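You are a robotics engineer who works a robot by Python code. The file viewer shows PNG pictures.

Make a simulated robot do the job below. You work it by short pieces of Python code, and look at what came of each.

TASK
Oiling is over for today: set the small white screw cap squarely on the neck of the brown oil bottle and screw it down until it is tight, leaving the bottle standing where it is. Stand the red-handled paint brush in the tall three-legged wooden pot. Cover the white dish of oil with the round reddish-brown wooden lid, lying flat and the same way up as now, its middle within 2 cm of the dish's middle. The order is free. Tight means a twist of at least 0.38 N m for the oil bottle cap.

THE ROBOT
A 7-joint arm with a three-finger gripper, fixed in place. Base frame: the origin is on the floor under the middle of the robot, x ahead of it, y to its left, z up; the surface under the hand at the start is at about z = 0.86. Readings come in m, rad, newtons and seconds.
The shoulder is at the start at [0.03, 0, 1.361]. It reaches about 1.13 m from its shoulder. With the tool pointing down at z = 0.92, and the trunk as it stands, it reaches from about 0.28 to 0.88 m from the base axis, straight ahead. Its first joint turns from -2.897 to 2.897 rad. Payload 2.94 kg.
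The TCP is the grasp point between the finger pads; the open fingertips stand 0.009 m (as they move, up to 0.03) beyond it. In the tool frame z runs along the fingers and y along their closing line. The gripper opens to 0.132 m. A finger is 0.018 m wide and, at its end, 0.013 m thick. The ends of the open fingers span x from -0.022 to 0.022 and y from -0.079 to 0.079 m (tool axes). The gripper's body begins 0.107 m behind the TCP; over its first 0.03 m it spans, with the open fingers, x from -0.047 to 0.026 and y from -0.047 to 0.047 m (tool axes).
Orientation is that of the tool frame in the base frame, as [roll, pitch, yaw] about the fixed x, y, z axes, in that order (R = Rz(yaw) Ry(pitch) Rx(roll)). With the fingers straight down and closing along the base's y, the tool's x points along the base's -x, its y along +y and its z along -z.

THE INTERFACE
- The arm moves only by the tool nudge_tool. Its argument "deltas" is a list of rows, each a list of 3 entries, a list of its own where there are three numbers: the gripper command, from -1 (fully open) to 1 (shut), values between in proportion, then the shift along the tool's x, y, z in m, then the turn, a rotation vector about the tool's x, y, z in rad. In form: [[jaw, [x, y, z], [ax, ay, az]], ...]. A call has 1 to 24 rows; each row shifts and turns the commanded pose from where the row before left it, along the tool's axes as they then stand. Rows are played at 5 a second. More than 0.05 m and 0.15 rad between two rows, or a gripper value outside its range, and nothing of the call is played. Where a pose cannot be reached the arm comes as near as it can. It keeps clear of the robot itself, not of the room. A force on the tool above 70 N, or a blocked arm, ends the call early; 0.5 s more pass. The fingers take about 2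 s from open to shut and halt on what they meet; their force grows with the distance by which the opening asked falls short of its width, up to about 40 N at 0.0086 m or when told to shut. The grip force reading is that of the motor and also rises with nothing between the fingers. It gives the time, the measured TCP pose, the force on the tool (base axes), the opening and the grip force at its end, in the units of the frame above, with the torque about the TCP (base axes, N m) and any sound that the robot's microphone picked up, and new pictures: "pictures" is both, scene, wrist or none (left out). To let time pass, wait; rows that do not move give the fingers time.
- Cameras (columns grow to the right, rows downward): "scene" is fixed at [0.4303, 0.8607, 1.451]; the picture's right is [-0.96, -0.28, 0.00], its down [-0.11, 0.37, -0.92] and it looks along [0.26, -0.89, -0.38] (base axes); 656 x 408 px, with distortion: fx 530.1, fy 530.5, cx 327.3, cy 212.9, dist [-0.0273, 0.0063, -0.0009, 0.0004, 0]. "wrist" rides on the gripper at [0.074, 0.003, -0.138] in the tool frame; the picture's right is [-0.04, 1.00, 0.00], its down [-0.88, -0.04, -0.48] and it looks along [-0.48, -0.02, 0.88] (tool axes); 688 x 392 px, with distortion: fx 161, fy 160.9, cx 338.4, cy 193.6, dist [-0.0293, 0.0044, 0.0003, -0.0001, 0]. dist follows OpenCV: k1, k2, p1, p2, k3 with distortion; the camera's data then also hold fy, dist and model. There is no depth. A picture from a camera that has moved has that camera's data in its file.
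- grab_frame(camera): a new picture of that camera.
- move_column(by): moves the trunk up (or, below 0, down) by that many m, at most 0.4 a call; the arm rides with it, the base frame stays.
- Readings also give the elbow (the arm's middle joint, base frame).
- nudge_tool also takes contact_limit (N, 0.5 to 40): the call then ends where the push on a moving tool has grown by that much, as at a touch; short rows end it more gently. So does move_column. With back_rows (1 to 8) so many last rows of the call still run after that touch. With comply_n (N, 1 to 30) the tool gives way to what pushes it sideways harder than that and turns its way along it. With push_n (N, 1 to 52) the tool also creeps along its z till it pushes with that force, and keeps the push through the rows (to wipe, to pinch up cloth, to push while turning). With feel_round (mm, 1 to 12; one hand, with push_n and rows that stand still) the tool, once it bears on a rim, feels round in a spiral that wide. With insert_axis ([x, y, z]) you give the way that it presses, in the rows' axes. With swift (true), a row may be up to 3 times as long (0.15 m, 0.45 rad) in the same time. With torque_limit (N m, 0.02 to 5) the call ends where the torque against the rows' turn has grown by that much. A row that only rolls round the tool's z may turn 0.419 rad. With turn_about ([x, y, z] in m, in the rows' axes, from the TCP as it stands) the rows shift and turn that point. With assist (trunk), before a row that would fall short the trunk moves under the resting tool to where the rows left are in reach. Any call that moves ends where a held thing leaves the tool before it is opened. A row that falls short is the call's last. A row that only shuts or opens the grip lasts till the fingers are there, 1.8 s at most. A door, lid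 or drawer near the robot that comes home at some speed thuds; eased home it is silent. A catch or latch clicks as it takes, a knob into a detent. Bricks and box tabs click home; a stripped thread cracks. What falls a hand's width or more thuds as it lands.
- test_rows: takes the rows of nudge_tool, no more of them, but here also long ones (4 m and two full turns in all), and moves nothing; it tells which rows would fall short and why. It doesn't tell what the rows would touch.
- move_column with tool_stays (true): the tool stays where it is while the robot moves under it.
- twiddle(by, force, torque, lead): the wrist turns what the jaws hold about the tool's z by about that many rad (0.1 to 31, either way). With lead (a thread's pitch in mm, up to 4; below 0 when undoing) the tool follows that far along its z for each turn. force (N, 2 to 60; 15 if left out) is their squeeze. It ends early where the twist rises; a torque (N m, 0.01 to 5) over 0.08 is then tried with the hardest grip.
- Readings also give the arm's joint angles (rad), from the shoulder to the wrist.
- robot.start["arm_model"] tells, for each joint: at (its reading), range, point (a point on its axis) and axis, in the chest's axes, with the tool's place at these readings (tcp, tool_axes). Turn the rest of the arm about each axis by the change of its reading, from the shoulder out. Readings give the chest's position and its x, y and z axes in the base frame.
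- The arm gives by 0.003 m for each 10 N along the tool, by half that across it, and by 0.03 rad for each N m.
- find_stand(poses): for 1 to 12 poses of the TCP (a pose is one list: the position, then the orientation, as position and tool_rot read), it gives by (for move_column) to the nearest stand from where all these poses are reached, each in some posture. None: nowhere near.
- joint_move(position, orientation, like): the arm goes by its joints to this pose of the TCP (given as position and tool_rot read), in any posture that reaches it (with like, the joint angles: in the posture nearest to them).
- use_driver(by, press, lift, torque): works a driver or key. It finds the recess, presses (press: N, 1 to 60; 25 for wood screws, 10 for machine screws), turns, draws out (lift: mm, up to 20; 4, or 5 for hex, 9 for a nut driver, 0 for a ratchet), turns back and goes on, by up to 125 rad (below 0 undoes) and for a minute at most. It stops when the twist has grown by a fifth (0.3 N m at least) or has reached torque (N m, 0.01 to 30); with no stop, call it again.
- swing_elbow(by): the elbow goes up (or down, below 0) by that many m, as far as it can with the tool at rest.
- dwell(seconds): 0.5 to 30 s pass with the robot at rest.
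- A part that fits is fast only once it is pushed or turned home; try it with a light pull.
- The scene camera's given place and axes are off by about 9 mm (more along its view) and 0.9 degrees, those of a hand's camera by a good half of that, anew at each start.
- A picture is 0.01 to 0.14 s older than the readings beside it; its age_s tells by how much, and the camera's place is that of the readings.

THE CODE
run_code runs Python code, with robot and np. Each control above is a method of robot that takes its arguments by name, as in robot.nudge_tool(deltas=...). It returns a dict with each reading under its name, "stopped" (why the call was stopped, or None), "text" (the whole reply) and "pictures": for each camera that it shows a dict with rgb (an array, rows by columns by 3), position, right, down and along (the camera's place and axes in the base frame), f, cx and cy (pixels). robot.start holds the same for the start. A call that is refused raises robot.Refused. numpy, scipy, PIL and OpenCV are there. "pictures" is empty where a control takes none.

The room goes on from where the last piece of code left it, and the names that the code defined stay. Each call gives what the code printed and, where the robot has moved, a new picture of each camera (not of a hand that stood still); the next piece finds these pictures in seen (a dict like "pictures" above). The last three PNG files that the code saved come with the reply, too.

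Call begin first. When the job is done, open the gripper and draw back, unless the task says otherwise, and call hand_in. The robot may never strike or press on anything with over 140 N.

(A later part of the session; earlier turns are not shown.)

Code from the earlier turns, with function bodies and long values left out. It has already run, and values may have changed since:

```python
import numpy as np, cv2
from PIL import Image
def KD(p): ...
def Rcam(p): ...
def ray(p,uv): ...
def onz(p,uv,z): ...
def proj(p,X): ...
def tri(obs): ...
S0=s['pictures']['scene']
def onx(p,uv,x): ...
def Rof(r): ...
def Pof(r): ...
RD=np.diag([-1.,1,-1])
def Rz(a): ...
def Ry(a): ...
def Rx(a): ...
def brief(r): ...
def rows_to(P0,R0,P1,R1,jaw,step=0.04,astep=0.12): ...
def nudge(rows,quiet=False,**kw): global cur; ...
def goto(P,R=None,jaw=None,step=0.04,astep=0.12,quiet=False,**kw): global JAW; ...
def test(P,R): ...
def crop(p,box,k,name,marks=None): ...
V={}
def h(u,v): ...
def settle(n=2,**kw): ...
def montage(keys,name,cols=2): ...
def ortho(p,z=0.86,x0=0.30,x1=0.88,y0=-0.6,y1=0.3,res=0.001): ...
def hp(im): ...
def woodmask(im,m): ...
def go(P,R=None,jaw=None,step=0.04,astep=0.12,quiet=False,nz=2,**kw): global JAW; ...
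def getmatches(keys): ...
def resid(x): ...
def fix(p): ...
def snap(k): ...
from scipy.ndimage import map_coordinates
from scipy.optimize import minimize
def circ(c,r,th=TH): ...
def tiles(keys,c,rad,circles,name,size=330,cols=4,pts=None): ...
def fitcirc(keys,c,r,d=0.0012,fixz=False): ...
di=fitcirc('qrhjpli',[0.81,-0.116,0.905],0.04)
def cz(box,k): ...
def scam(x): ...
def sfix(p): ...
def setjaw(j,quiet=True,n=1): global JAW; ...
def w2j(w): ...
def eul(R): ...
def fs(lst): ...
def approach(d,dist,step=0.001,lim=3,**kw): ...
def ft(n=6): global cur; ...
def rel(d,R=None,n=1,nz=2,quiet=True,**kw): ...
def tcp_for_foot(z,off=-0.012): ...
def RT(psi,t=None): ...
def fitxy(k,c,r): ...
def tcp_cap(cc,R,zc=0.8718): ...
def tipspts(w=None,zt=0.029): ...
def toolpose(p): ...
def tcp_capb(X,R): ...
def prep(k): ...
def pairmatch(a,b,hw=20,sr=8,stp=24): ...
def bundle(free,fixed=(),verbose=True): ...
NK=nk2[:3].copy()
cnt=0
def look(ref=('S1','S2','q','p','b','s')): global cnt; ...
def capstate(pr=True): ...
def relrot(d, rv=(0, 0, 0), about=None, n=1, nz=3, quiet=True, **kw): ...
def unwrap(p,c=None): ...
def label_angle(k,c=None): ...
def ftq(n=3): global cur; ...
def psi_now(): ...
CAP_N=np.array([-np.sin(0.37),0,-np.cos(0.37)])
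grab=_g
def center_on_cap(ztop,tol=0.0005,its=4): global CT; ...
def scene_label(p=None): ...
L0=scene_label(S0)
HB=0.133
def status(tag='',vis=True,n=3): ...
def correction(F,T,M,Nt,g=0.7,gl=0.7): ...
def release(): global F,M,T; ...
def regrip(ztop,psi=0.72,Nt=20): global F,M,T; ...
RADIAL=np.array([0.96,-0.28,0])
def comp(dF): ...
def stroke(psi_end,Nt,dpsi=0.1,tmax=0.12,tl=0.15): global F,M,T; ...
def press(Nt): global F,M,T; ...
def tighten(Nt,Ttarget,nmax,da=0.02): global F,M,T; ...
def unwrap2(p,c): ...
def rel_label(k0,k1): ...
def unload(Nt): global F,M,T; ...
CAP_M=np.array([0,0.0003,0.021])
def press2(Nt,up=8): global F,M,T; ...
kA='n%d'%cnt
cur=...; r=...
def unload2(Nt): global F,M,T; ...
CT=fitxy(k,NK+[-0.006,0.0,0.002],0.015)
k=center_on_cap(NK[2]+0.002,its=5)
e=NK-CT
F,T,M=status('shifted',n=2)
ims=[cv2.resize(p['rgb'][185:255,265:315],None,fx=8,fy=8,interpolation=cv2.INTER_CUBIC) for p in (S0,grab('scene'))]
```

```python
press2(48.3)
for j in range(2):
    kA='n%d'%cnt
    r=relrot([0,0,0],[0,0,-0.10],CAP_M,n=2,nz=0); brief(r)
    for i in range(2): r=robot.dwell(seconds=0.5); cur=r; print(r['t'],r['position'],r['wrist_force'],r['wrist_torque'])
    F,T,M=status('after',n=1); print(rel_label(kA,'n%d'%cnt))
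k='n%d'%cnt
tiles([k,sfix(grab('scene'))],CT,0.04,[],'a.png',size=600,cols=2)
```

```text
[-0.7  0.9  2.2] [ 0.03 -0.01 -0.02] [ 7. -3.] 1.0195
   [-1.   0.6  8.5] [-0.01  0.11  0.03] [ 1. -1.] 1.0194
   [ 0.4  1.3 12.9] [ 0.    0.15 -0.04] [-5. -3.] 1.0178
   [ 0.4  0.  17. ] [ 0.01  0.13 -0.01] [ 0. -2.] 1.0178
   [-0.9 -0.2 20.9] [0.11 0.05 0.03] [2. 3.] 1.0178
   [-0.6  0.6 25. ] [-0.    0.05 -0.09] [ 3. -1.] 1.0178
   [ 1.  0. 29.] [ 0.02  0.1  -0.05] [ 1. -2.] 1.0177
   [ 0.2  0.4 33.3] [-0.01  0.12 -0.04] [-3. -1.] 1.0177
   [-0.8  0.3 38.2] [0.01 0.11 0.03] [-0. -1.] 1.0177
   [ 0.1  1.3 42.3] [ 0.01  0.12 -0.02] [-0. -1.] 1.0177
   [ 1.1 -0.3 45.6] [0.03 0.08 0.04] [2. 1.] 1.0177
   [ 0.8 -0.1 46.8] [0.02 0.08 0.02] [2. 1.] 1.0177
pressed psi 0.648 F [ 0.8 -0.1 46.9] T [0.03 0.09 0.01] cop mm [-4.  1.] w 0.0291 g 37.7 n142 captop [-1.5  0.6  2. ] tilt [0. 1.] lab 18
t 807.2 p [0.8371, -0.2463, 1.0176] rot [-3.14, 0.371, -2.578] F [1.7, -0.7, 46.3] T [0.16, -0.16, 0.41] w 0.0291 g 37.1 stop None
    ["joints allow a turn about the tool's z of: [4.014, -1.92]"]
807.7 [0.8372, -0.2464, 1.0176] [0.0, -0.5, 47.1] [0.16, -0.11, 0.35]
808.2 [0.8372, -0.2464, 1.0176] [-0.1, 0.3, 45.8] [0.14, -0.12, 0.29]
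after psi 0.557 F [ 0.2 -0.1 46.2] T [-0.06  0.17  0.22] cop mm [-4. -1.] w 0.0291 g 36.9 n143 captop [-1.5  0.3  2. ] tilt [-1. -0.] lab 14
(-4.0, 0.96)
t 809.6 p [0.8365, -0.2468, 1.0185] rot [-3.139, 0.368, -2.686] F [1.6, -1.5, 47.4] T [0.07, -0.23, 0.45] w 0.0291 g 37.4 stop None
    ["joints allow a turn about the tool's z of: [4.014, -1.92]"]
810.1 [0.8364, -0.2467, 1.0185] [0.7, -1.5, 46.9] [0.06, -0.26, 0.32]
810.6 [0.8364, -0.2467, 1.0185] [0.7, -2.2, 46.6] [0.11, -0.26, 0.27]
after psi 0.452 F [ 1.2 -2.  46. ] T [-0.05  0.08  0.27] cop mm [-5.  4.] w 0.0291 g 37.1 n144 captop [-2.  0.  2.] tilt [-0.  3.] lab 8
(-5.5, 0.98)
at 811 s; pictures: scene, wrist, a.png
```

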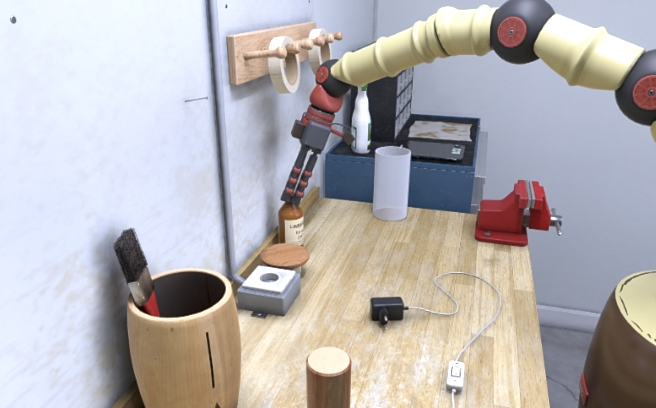

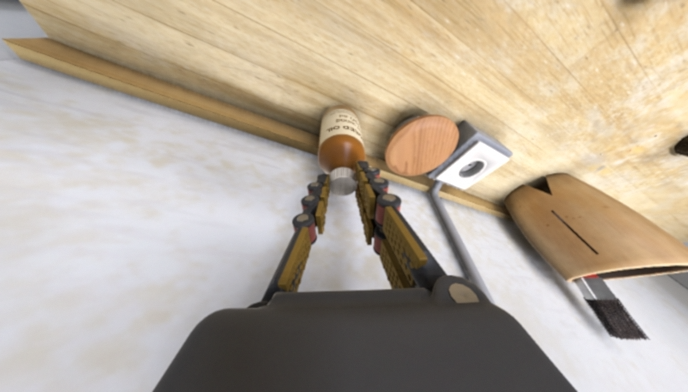

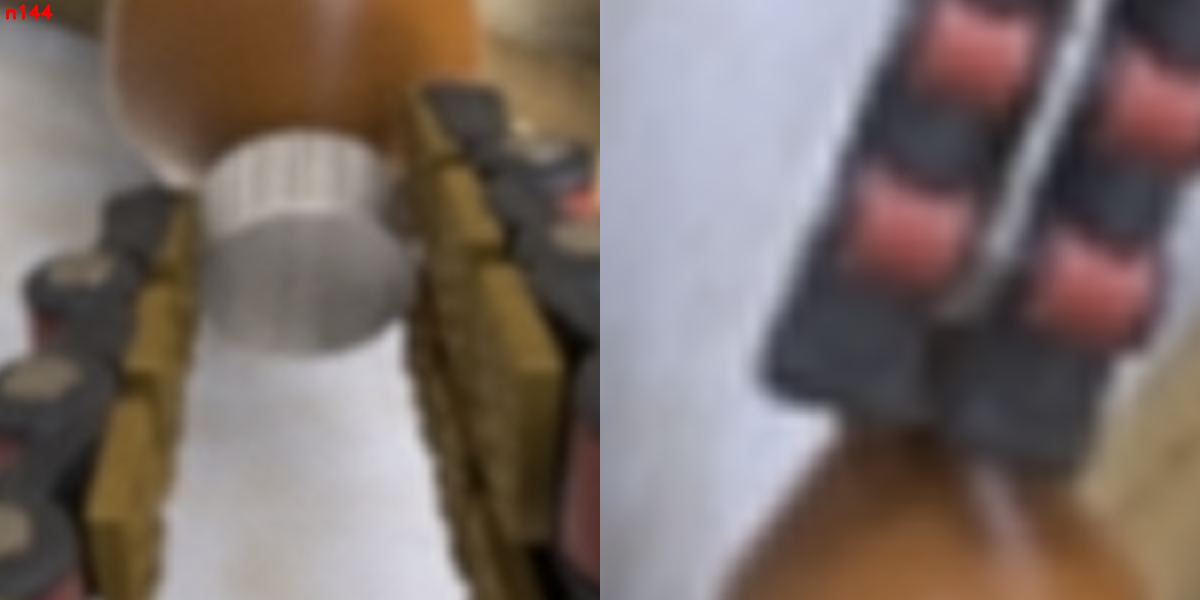

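```python
press2(52.5,up=5)
if cur['position'][2]>1.0160:
    kA='n%d'%cnt
    r=relrot([0,0,0],[0,0,-0.13],CAP_M,n=3,nz=0); brief(r)
    for i in range(2): r=robot.dwell(seconds=0.5); cur=r; print(r['t'],r['position'],r['wrist_force'],r['wrist_torque'])
    F,T,M=status('after',n=1); print(rel_label(kA,'n%d'%cnt))
k='n%d'%cnt
tiles([k,sfix(grab('scene'))],CT,0.04,[],'a.png',size=600,cols=2)
```

```text
[-0.7  0.2 48.5] [-0.01  0.12  0.11] [1. 2.] 1.0184
   [-0.9 -0.1 49.7] [-0.03  0.14  0.05] [1. 2.] 1.0184
   [ 1.2  0.4 51. ] [-0.14  0.17  0.05] [-1. -3.] 1.0184
pressed psi 0.446 F [ 1.4  0.2 51.2] T [-0.12  0.15  0.05] cop mm [-6. -3.] w 0.0291 g 37.1 n145 captop [-1.9 -0.3  1.9] tilt [-1. -3.] lab 8
t 819.1 p [0.8361, -0.2464, 1.0182] rot [-3.14, 0.374, -2.806] F [0.9, -0.7, 50.8] T [0.07, -0.23, 0.4] w 0.0291 g 37.5 stop None
    ["joints allow a turn about the tool's z of: [3.84, -2.094]"]
819.6 [0.8361, -0.2465, 1.0182] [0.8, -0.4, 51.1] [0.07, -0.2, 0.36]
820.1 [0.8361, -0.2465, 1.0182] [-0.2, -0.8, 51.2] [0.01, -0.26, 0.32]
after psi 0.329 F [ 0.4 -0.4 50.6] T [-0.07  0.11  0.3 ] cop mm [-3. -0.] w 0.0291 g 37.8 n146 captop [-2.3 -0.5  1.6] tilt [-6.  0.] lab 4
(-4.0, 0.95)
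at 821 s; pictures: scene, wrist, a.png
```

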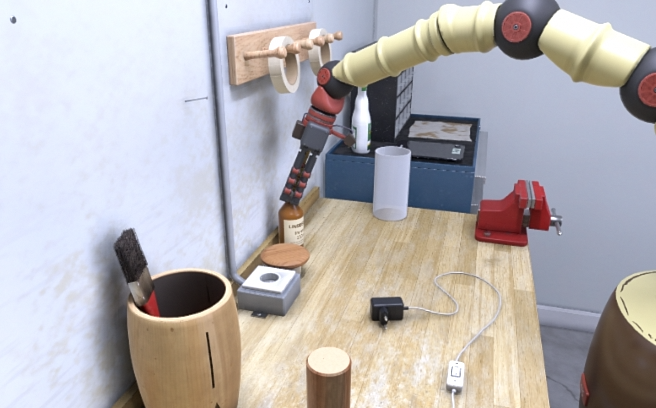

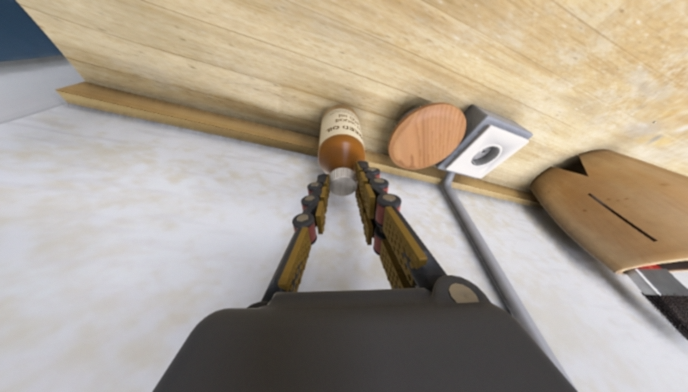

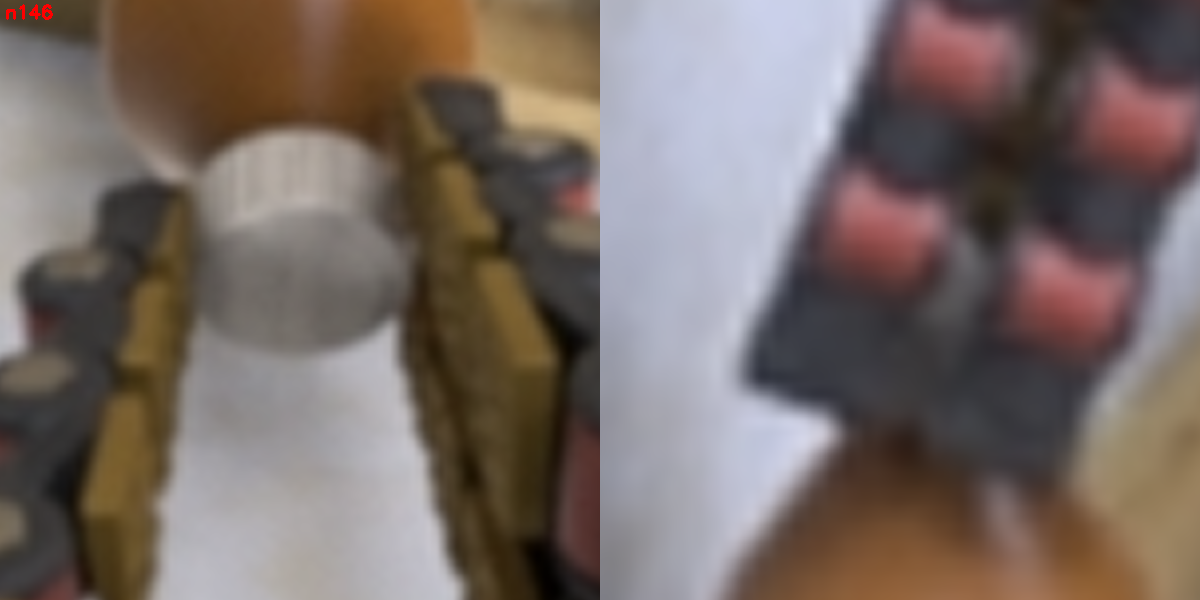

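```python
kA='n%d'%cnt
r=relrot([0,0,0],[0,0,-0.10],CAP_M,n=3,nz=0); brief(r)
r=robot.dwell(seconds=9); cur=r
press2(52,up=3); print(rel_label(kA,'n%d'%cnt)); kA='n%d'%cnt
if cur['position'][2]>1.0160:
    r=relrot([0,0,0],[0,0,-0.12],CAP_M,n=4,nz=0,torque_limit=0.45); brief(r)
    F,T,M=status('after',n=1); print(rel_label(kA,'n%d'%cnt))
```

```text
t 821.5 p [0.836, -0.246, 1.0176] rot [-3.136, 0.372, -2.908] F [-1.5, -1.9, 49.8] T [0.06, -0.19, 0.45] w 0.0291 g 37.4 stop None
    ["joints allow a turn about the tool's z of: [3.665, -2.269]"]
   [-0.1 -0.4 50.4] [-0.13  0.15  0.03] [-5. -1.] 1.0175
pressed psi 0.220 F [ 0.  -0.5 50.1] T [-0.09  0.11  0.05] cop mm [-2. -0.] w 0.0291 g 37.1 n147 captop [-1.9 -0.1  1.3] tilt [-4. -0.] lab -2
(-6.5, 0.99)
t 835.7 p [0.8355, -0.2447, 1.0171] rot [-3.139, 0.368, -3.03] F [-0.2, -0.4, 51.0] T [0.03, -0.21, 0.43] w 0.0291 g 37.1 stop None
    ["joints allow a turn about the tool's z of: [3.491, -2.443]"]
after psi 0.109 F [-0.6 -0.3 50.8] T [0.   0.16 0.38] cop mm [-1.  1.] w 0.0291 g 37.1 n148 captop [-2.3 -0.5  0.9] tilt [-2. -0.] lab -5
(-3.5, 0.94)
at 836 s; pictures: scene, wrist
```

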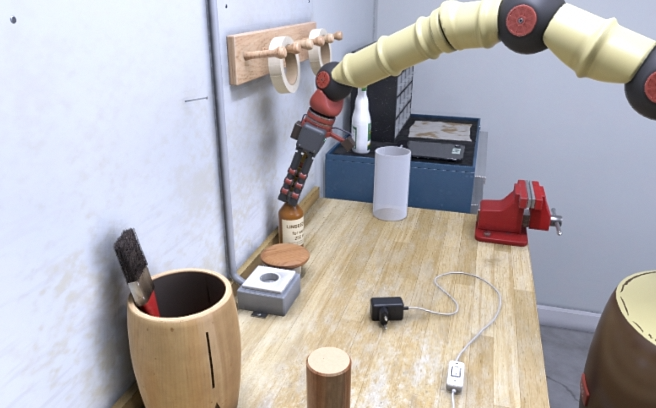

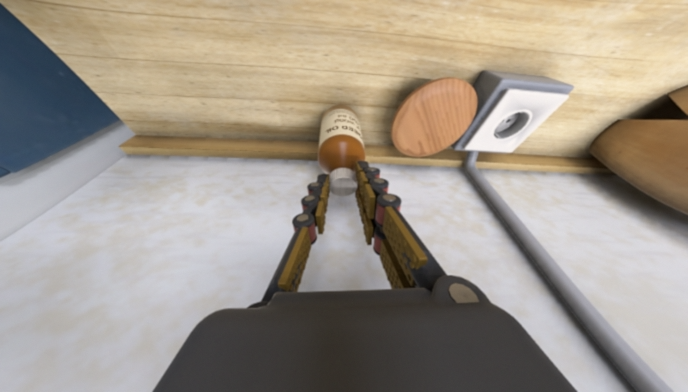

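```python
unload2(0.5); setjaw(w2j(0.045),n=2,quiet=False)
R=Rof(cur)
relrot(-R[:,2]*0.022,n=6,contact_limit=3,quiet=False)
relrot([-0.06,0,0.0],n=4,quiet=False)
setjaw(-1,n=1); k1,_,_=look()
go([0.72,-0.19,1.02],RT(0,0.95),step=0.02,astep=0.08); snap('Z1')
go([0.68,-0.15,0.96],RT(0,1.1),step=0.02,astep=0.08); snap('Z2')
ps=sfix(grab('scene'))
tiles([k1,'Z1','Z2',ps],NK+[0,0,-0.015],0.045,[],'a.png',size=340,cols=4)
tiles(['Z1','Z2',ps],[0.811,-0.118,0.90],0.075,[],'b.png',size=450,cols=3)
```

```text
unloaded psi 0.101 F [-0.1 -0.6  0.2] T [-0.03  0.06  0.02] cop mm [-16.  14.] w 0.0291 g 37.2 n149 captop [-1.1  0.6  0.9] tilt [ 0. -1.] lab -9
t 862.0 p [0.8381, -0.2432, 1.0191] rot [3.141, 0.368, -3.042] F [0.2, -0.6, 0.3] T [0.04, 0.01, -0.01] w 0.0448 g 0.0 stop None
    ['mean force: [-0.12, -0.12, 0.13]', "joints allow a turn about the tool's z of: [3.491, -2.443]"]
t 864.0 p [0.8278, -0.2431, 1.0388] rot [3.141, 0.368, -3.042] F [0.1, 0.0, 0.1] T [0.0, 0.0, -0.01] w 0.0448 g 0.0 stop None
    ['mean force: [0.36, 0.32, 0.41]', "joints allow a turn about the tool's z of: [3.491, -2.443]"]
t 865.6 p [0.7686, -0.2454, 1.0377] rot [3.141, 0.368, -3.042] F [0.0, -0.4, 1.0] T [0.0, -0.02, 0.0] w 0.0448 g 0.1 stop None
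    ['mean force: [0.09, 0.03, -0.11]', "joints allow a turn about the tool's z of: [3.665, -2.269]"]
t 870.9 p [0.7205, -0.1896, 1.0196] rot [-3.131, 0.946, -3.131] F [0.5, -0.1, -0.7] T [0.0, -0.02, 0.03] w 0.1318 g 0.0 stop None
    ['mean force: [-0.05, 0.11, 0.13]', "joints allow a turn about the tool's z of: [5.76, -1.222]"]
t 872.5 p [0.68, -0.1481, 0.9597] rot [3.142, 1.105, 3.137] F [2.0, 0.6, 0.7] T [0.0, 0.04, 0.0] w 0.1318 g 0.0 stop None
    ['mean force: [-0.01, -0.02, -0.01]', "joints allow a turn about the tool's z of: [5.934, -0.175]"]
at 872 s; pictures: scene, wrist, a.png, b.png
```

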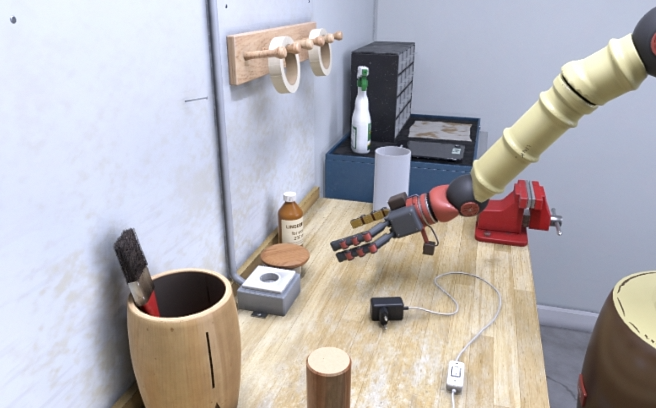

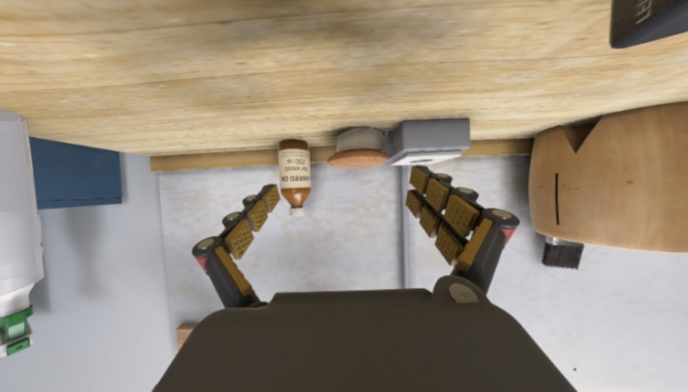

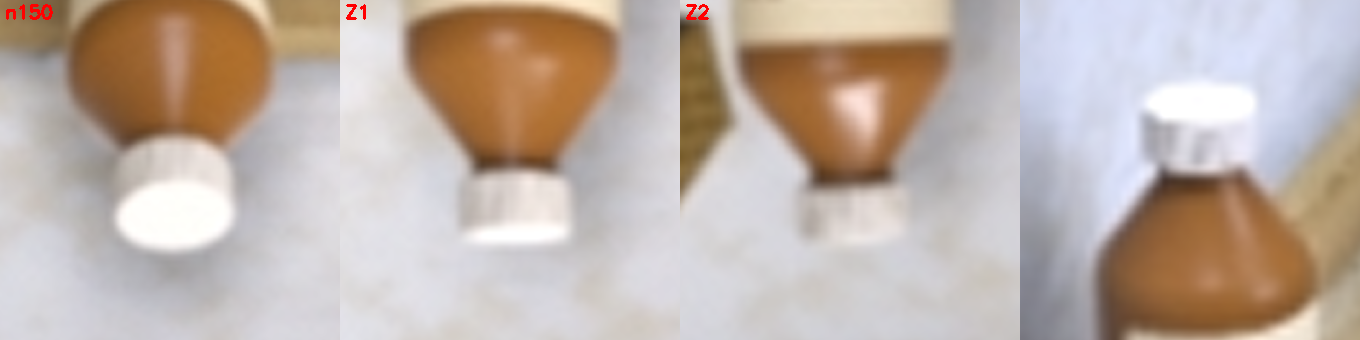

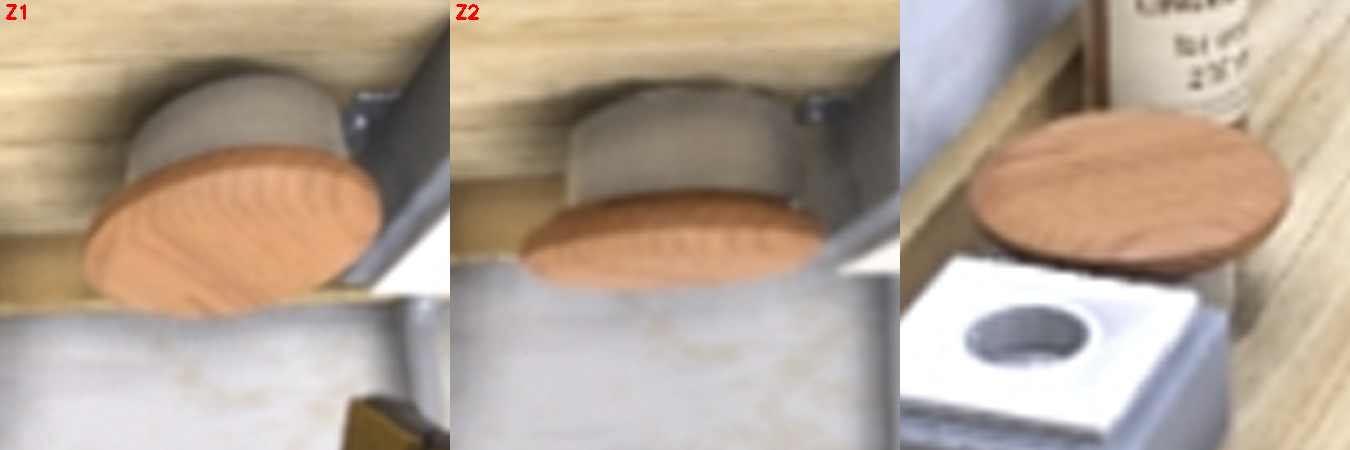

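```python
go([0.66,-0.17,1.06],RT(0,0.9),step=0.03,astep=0.08)
go([0.66,-0.12,1.08],RT(0,0.3),step=0.03,astep=0.08); snap('Z3')
go([0.55,-0.15,1.2],RD,step=0.04,astep=0.08)
r=robot.dwell(seconds=3); cur=r
ks=['Z1','Z2','Z3','n150','B']
bundle(['Z1','Z3','B'],('S1','S2','q','p','b','s'),verbose=False)
ims={k:cv2.GaussianBlur(V[k]['rgb'].astype(np.float32),(0,0),0.5) for k in ks}
def lidpts(x):
    X=circ(x[:3]/1000,x[3]/1000); X[:,2]+=(X[:,0]-x[0]/1000)*x[4]/100+(X[:,1]-x[1]/1000)*x[5]/100; return X
def cost(x):
    t=0
    for k in ['Z1','Z3','n150','B']:
        u=proj(V[k],lidpts(x)); tg=np.roll(u,-1,0)-np.roll(u,1,0); n=np.stack([tg[:,1],-tg[:,0]],1); n/=np.linalg.norm(n,axis=1)[:,None]
        sp=lambda uv:np.stack([map_coordinates(ims[k][...,i],[uv[:,1],uv[:,0]],order=1,mode='nearest') for i in range(3)],1)
        t+=np.sqrt(np.linalg.norm(sp(u+.7*n)-sp(u-.7*n),axis=1)+1).mean()
    return -t
x0=np.array([810.5,-119,911,54,0,0.]); o=minimize(cost,x0,method='Nelder-Mead',options=dict(initial_simplex=np.vstack([x0,x0+np.eye(6)*1.5]),maxfev=1500)); print('lid mm, slope %',o.x,'dish',di)
tiles(ks,[0.811,-0.118,0.905],0.07,[],'a.png',size=440,cols=3,pts=lidpts(o.x))
print('bottle',(fitxy('n150',NK+[0,0,0.002],0.015)-NK)*1000,'label',scene_label()-L0)
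Image.fromarray(np.hstack([S0['rgb'],grab('scene')['rgb']])).save('b.png')
```

```text
t 873.9 p [0.6625, -0.1711, 1.0608] rot [3.134, 0.899, 3.134] F [-0.4, -0.4, 0.2] T [-0.05, 0.0, 0.0] w 0.1318 g 0.0 stop None
    ['mean force: [-0.84, 0.34, 0.37]', "joints allow a turn about the tool's z of: [5.585, -1.571]"]
t 875.9 p [0.6575, -0.1192, 1.0801] rot [-3.138, 0.298, -3.139] F [0.5, 0.3, -0.7] T [-0.01, 0.0, 0.02] w 0.1318 g 0.1 stop None
    ['mean force: [-0.44, -0.02, 0.16]', "joints allow a turn about the tool's z of: [3.316, -2.618]"]
t 877.7 p [0.5492, -0.152, 1.2002] rot [3.137, 0.001, -3.136] F [0.8, -0.3, 0.2] T [0.01, -0.01, -0.03] w 0.1318 g 0.1 stop None
    ['mean force: [-0.67, -0.21, 0.27]', "joints allow a turn about the tool's z of: [3.316, -2.618]"]
lid mm, slope % [ 810.9093 -120.3032  911.0842   53.282     0.9157   -0.0097] dish [ 0.8127 -0.1143  0.9022  0.041 ]
bottle [-2.6824  0.6451  2.    ] label -9.0
at 881 s; pictures: scene, wrist, a.png, b.png
```

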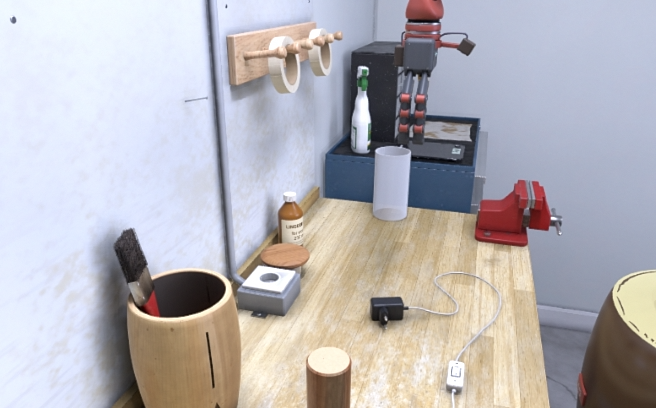

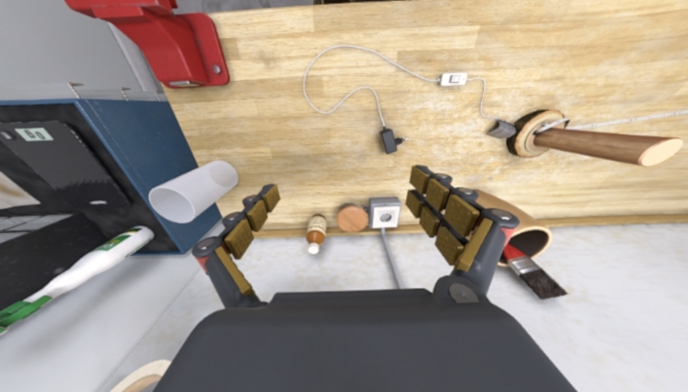

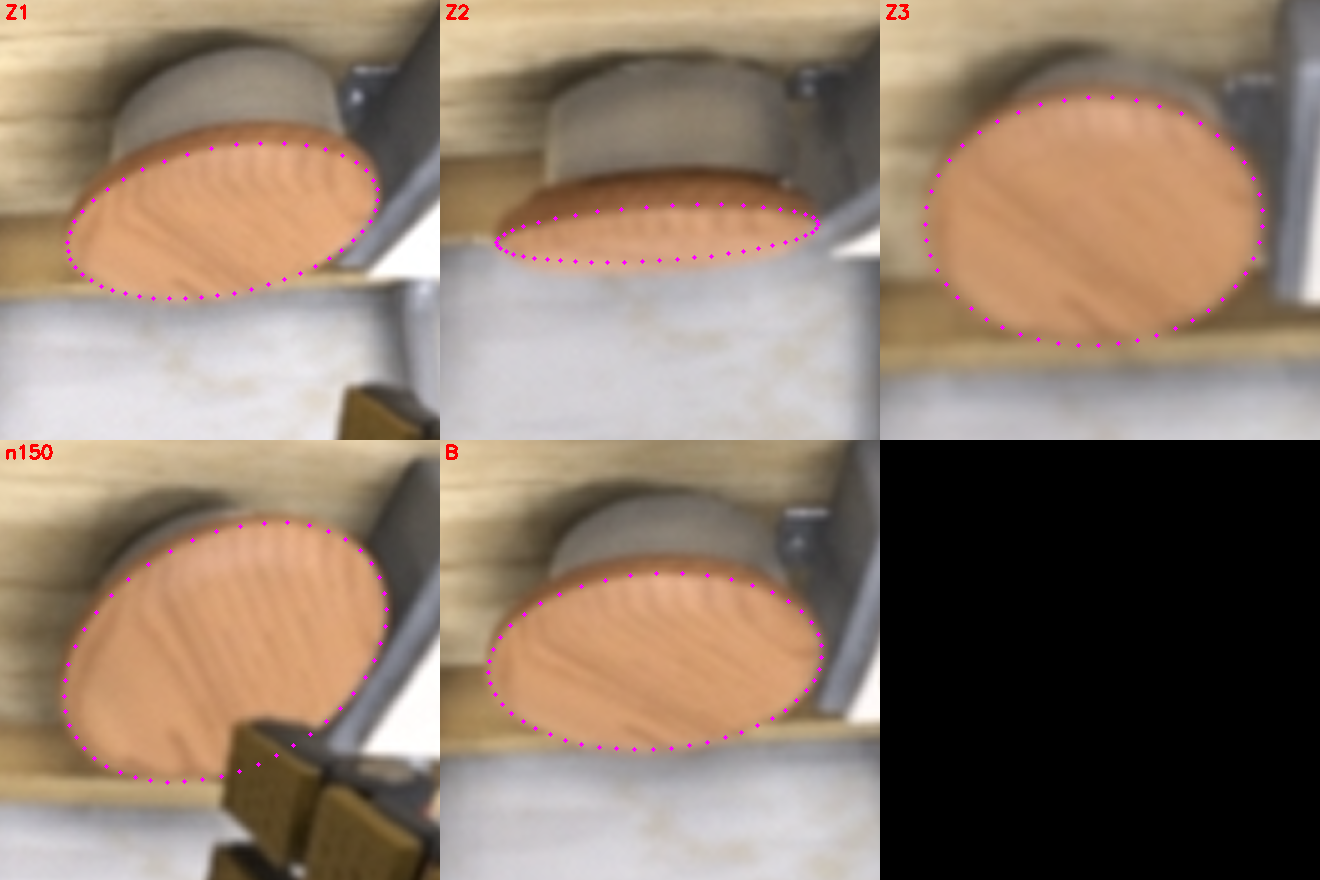

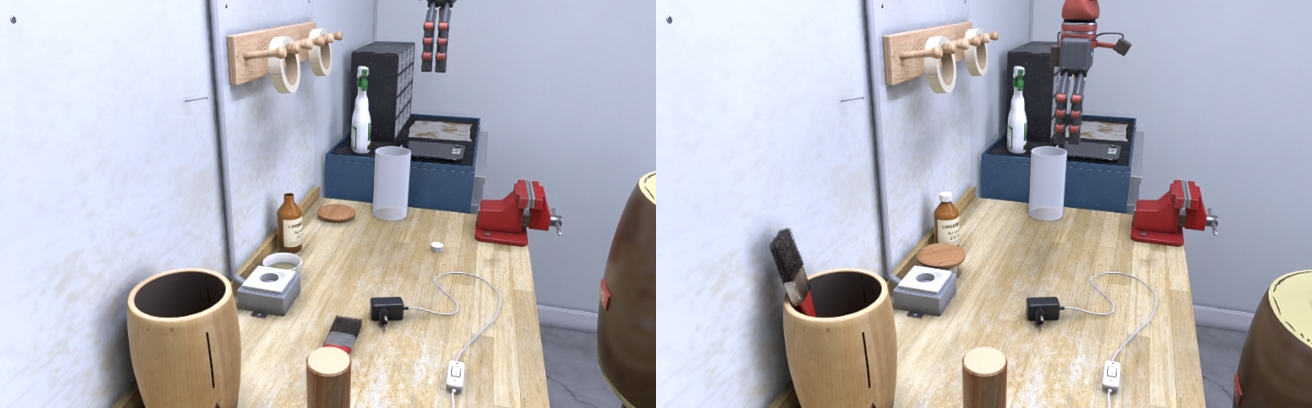

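Request:
hand_in()

```text
Handed in.
```

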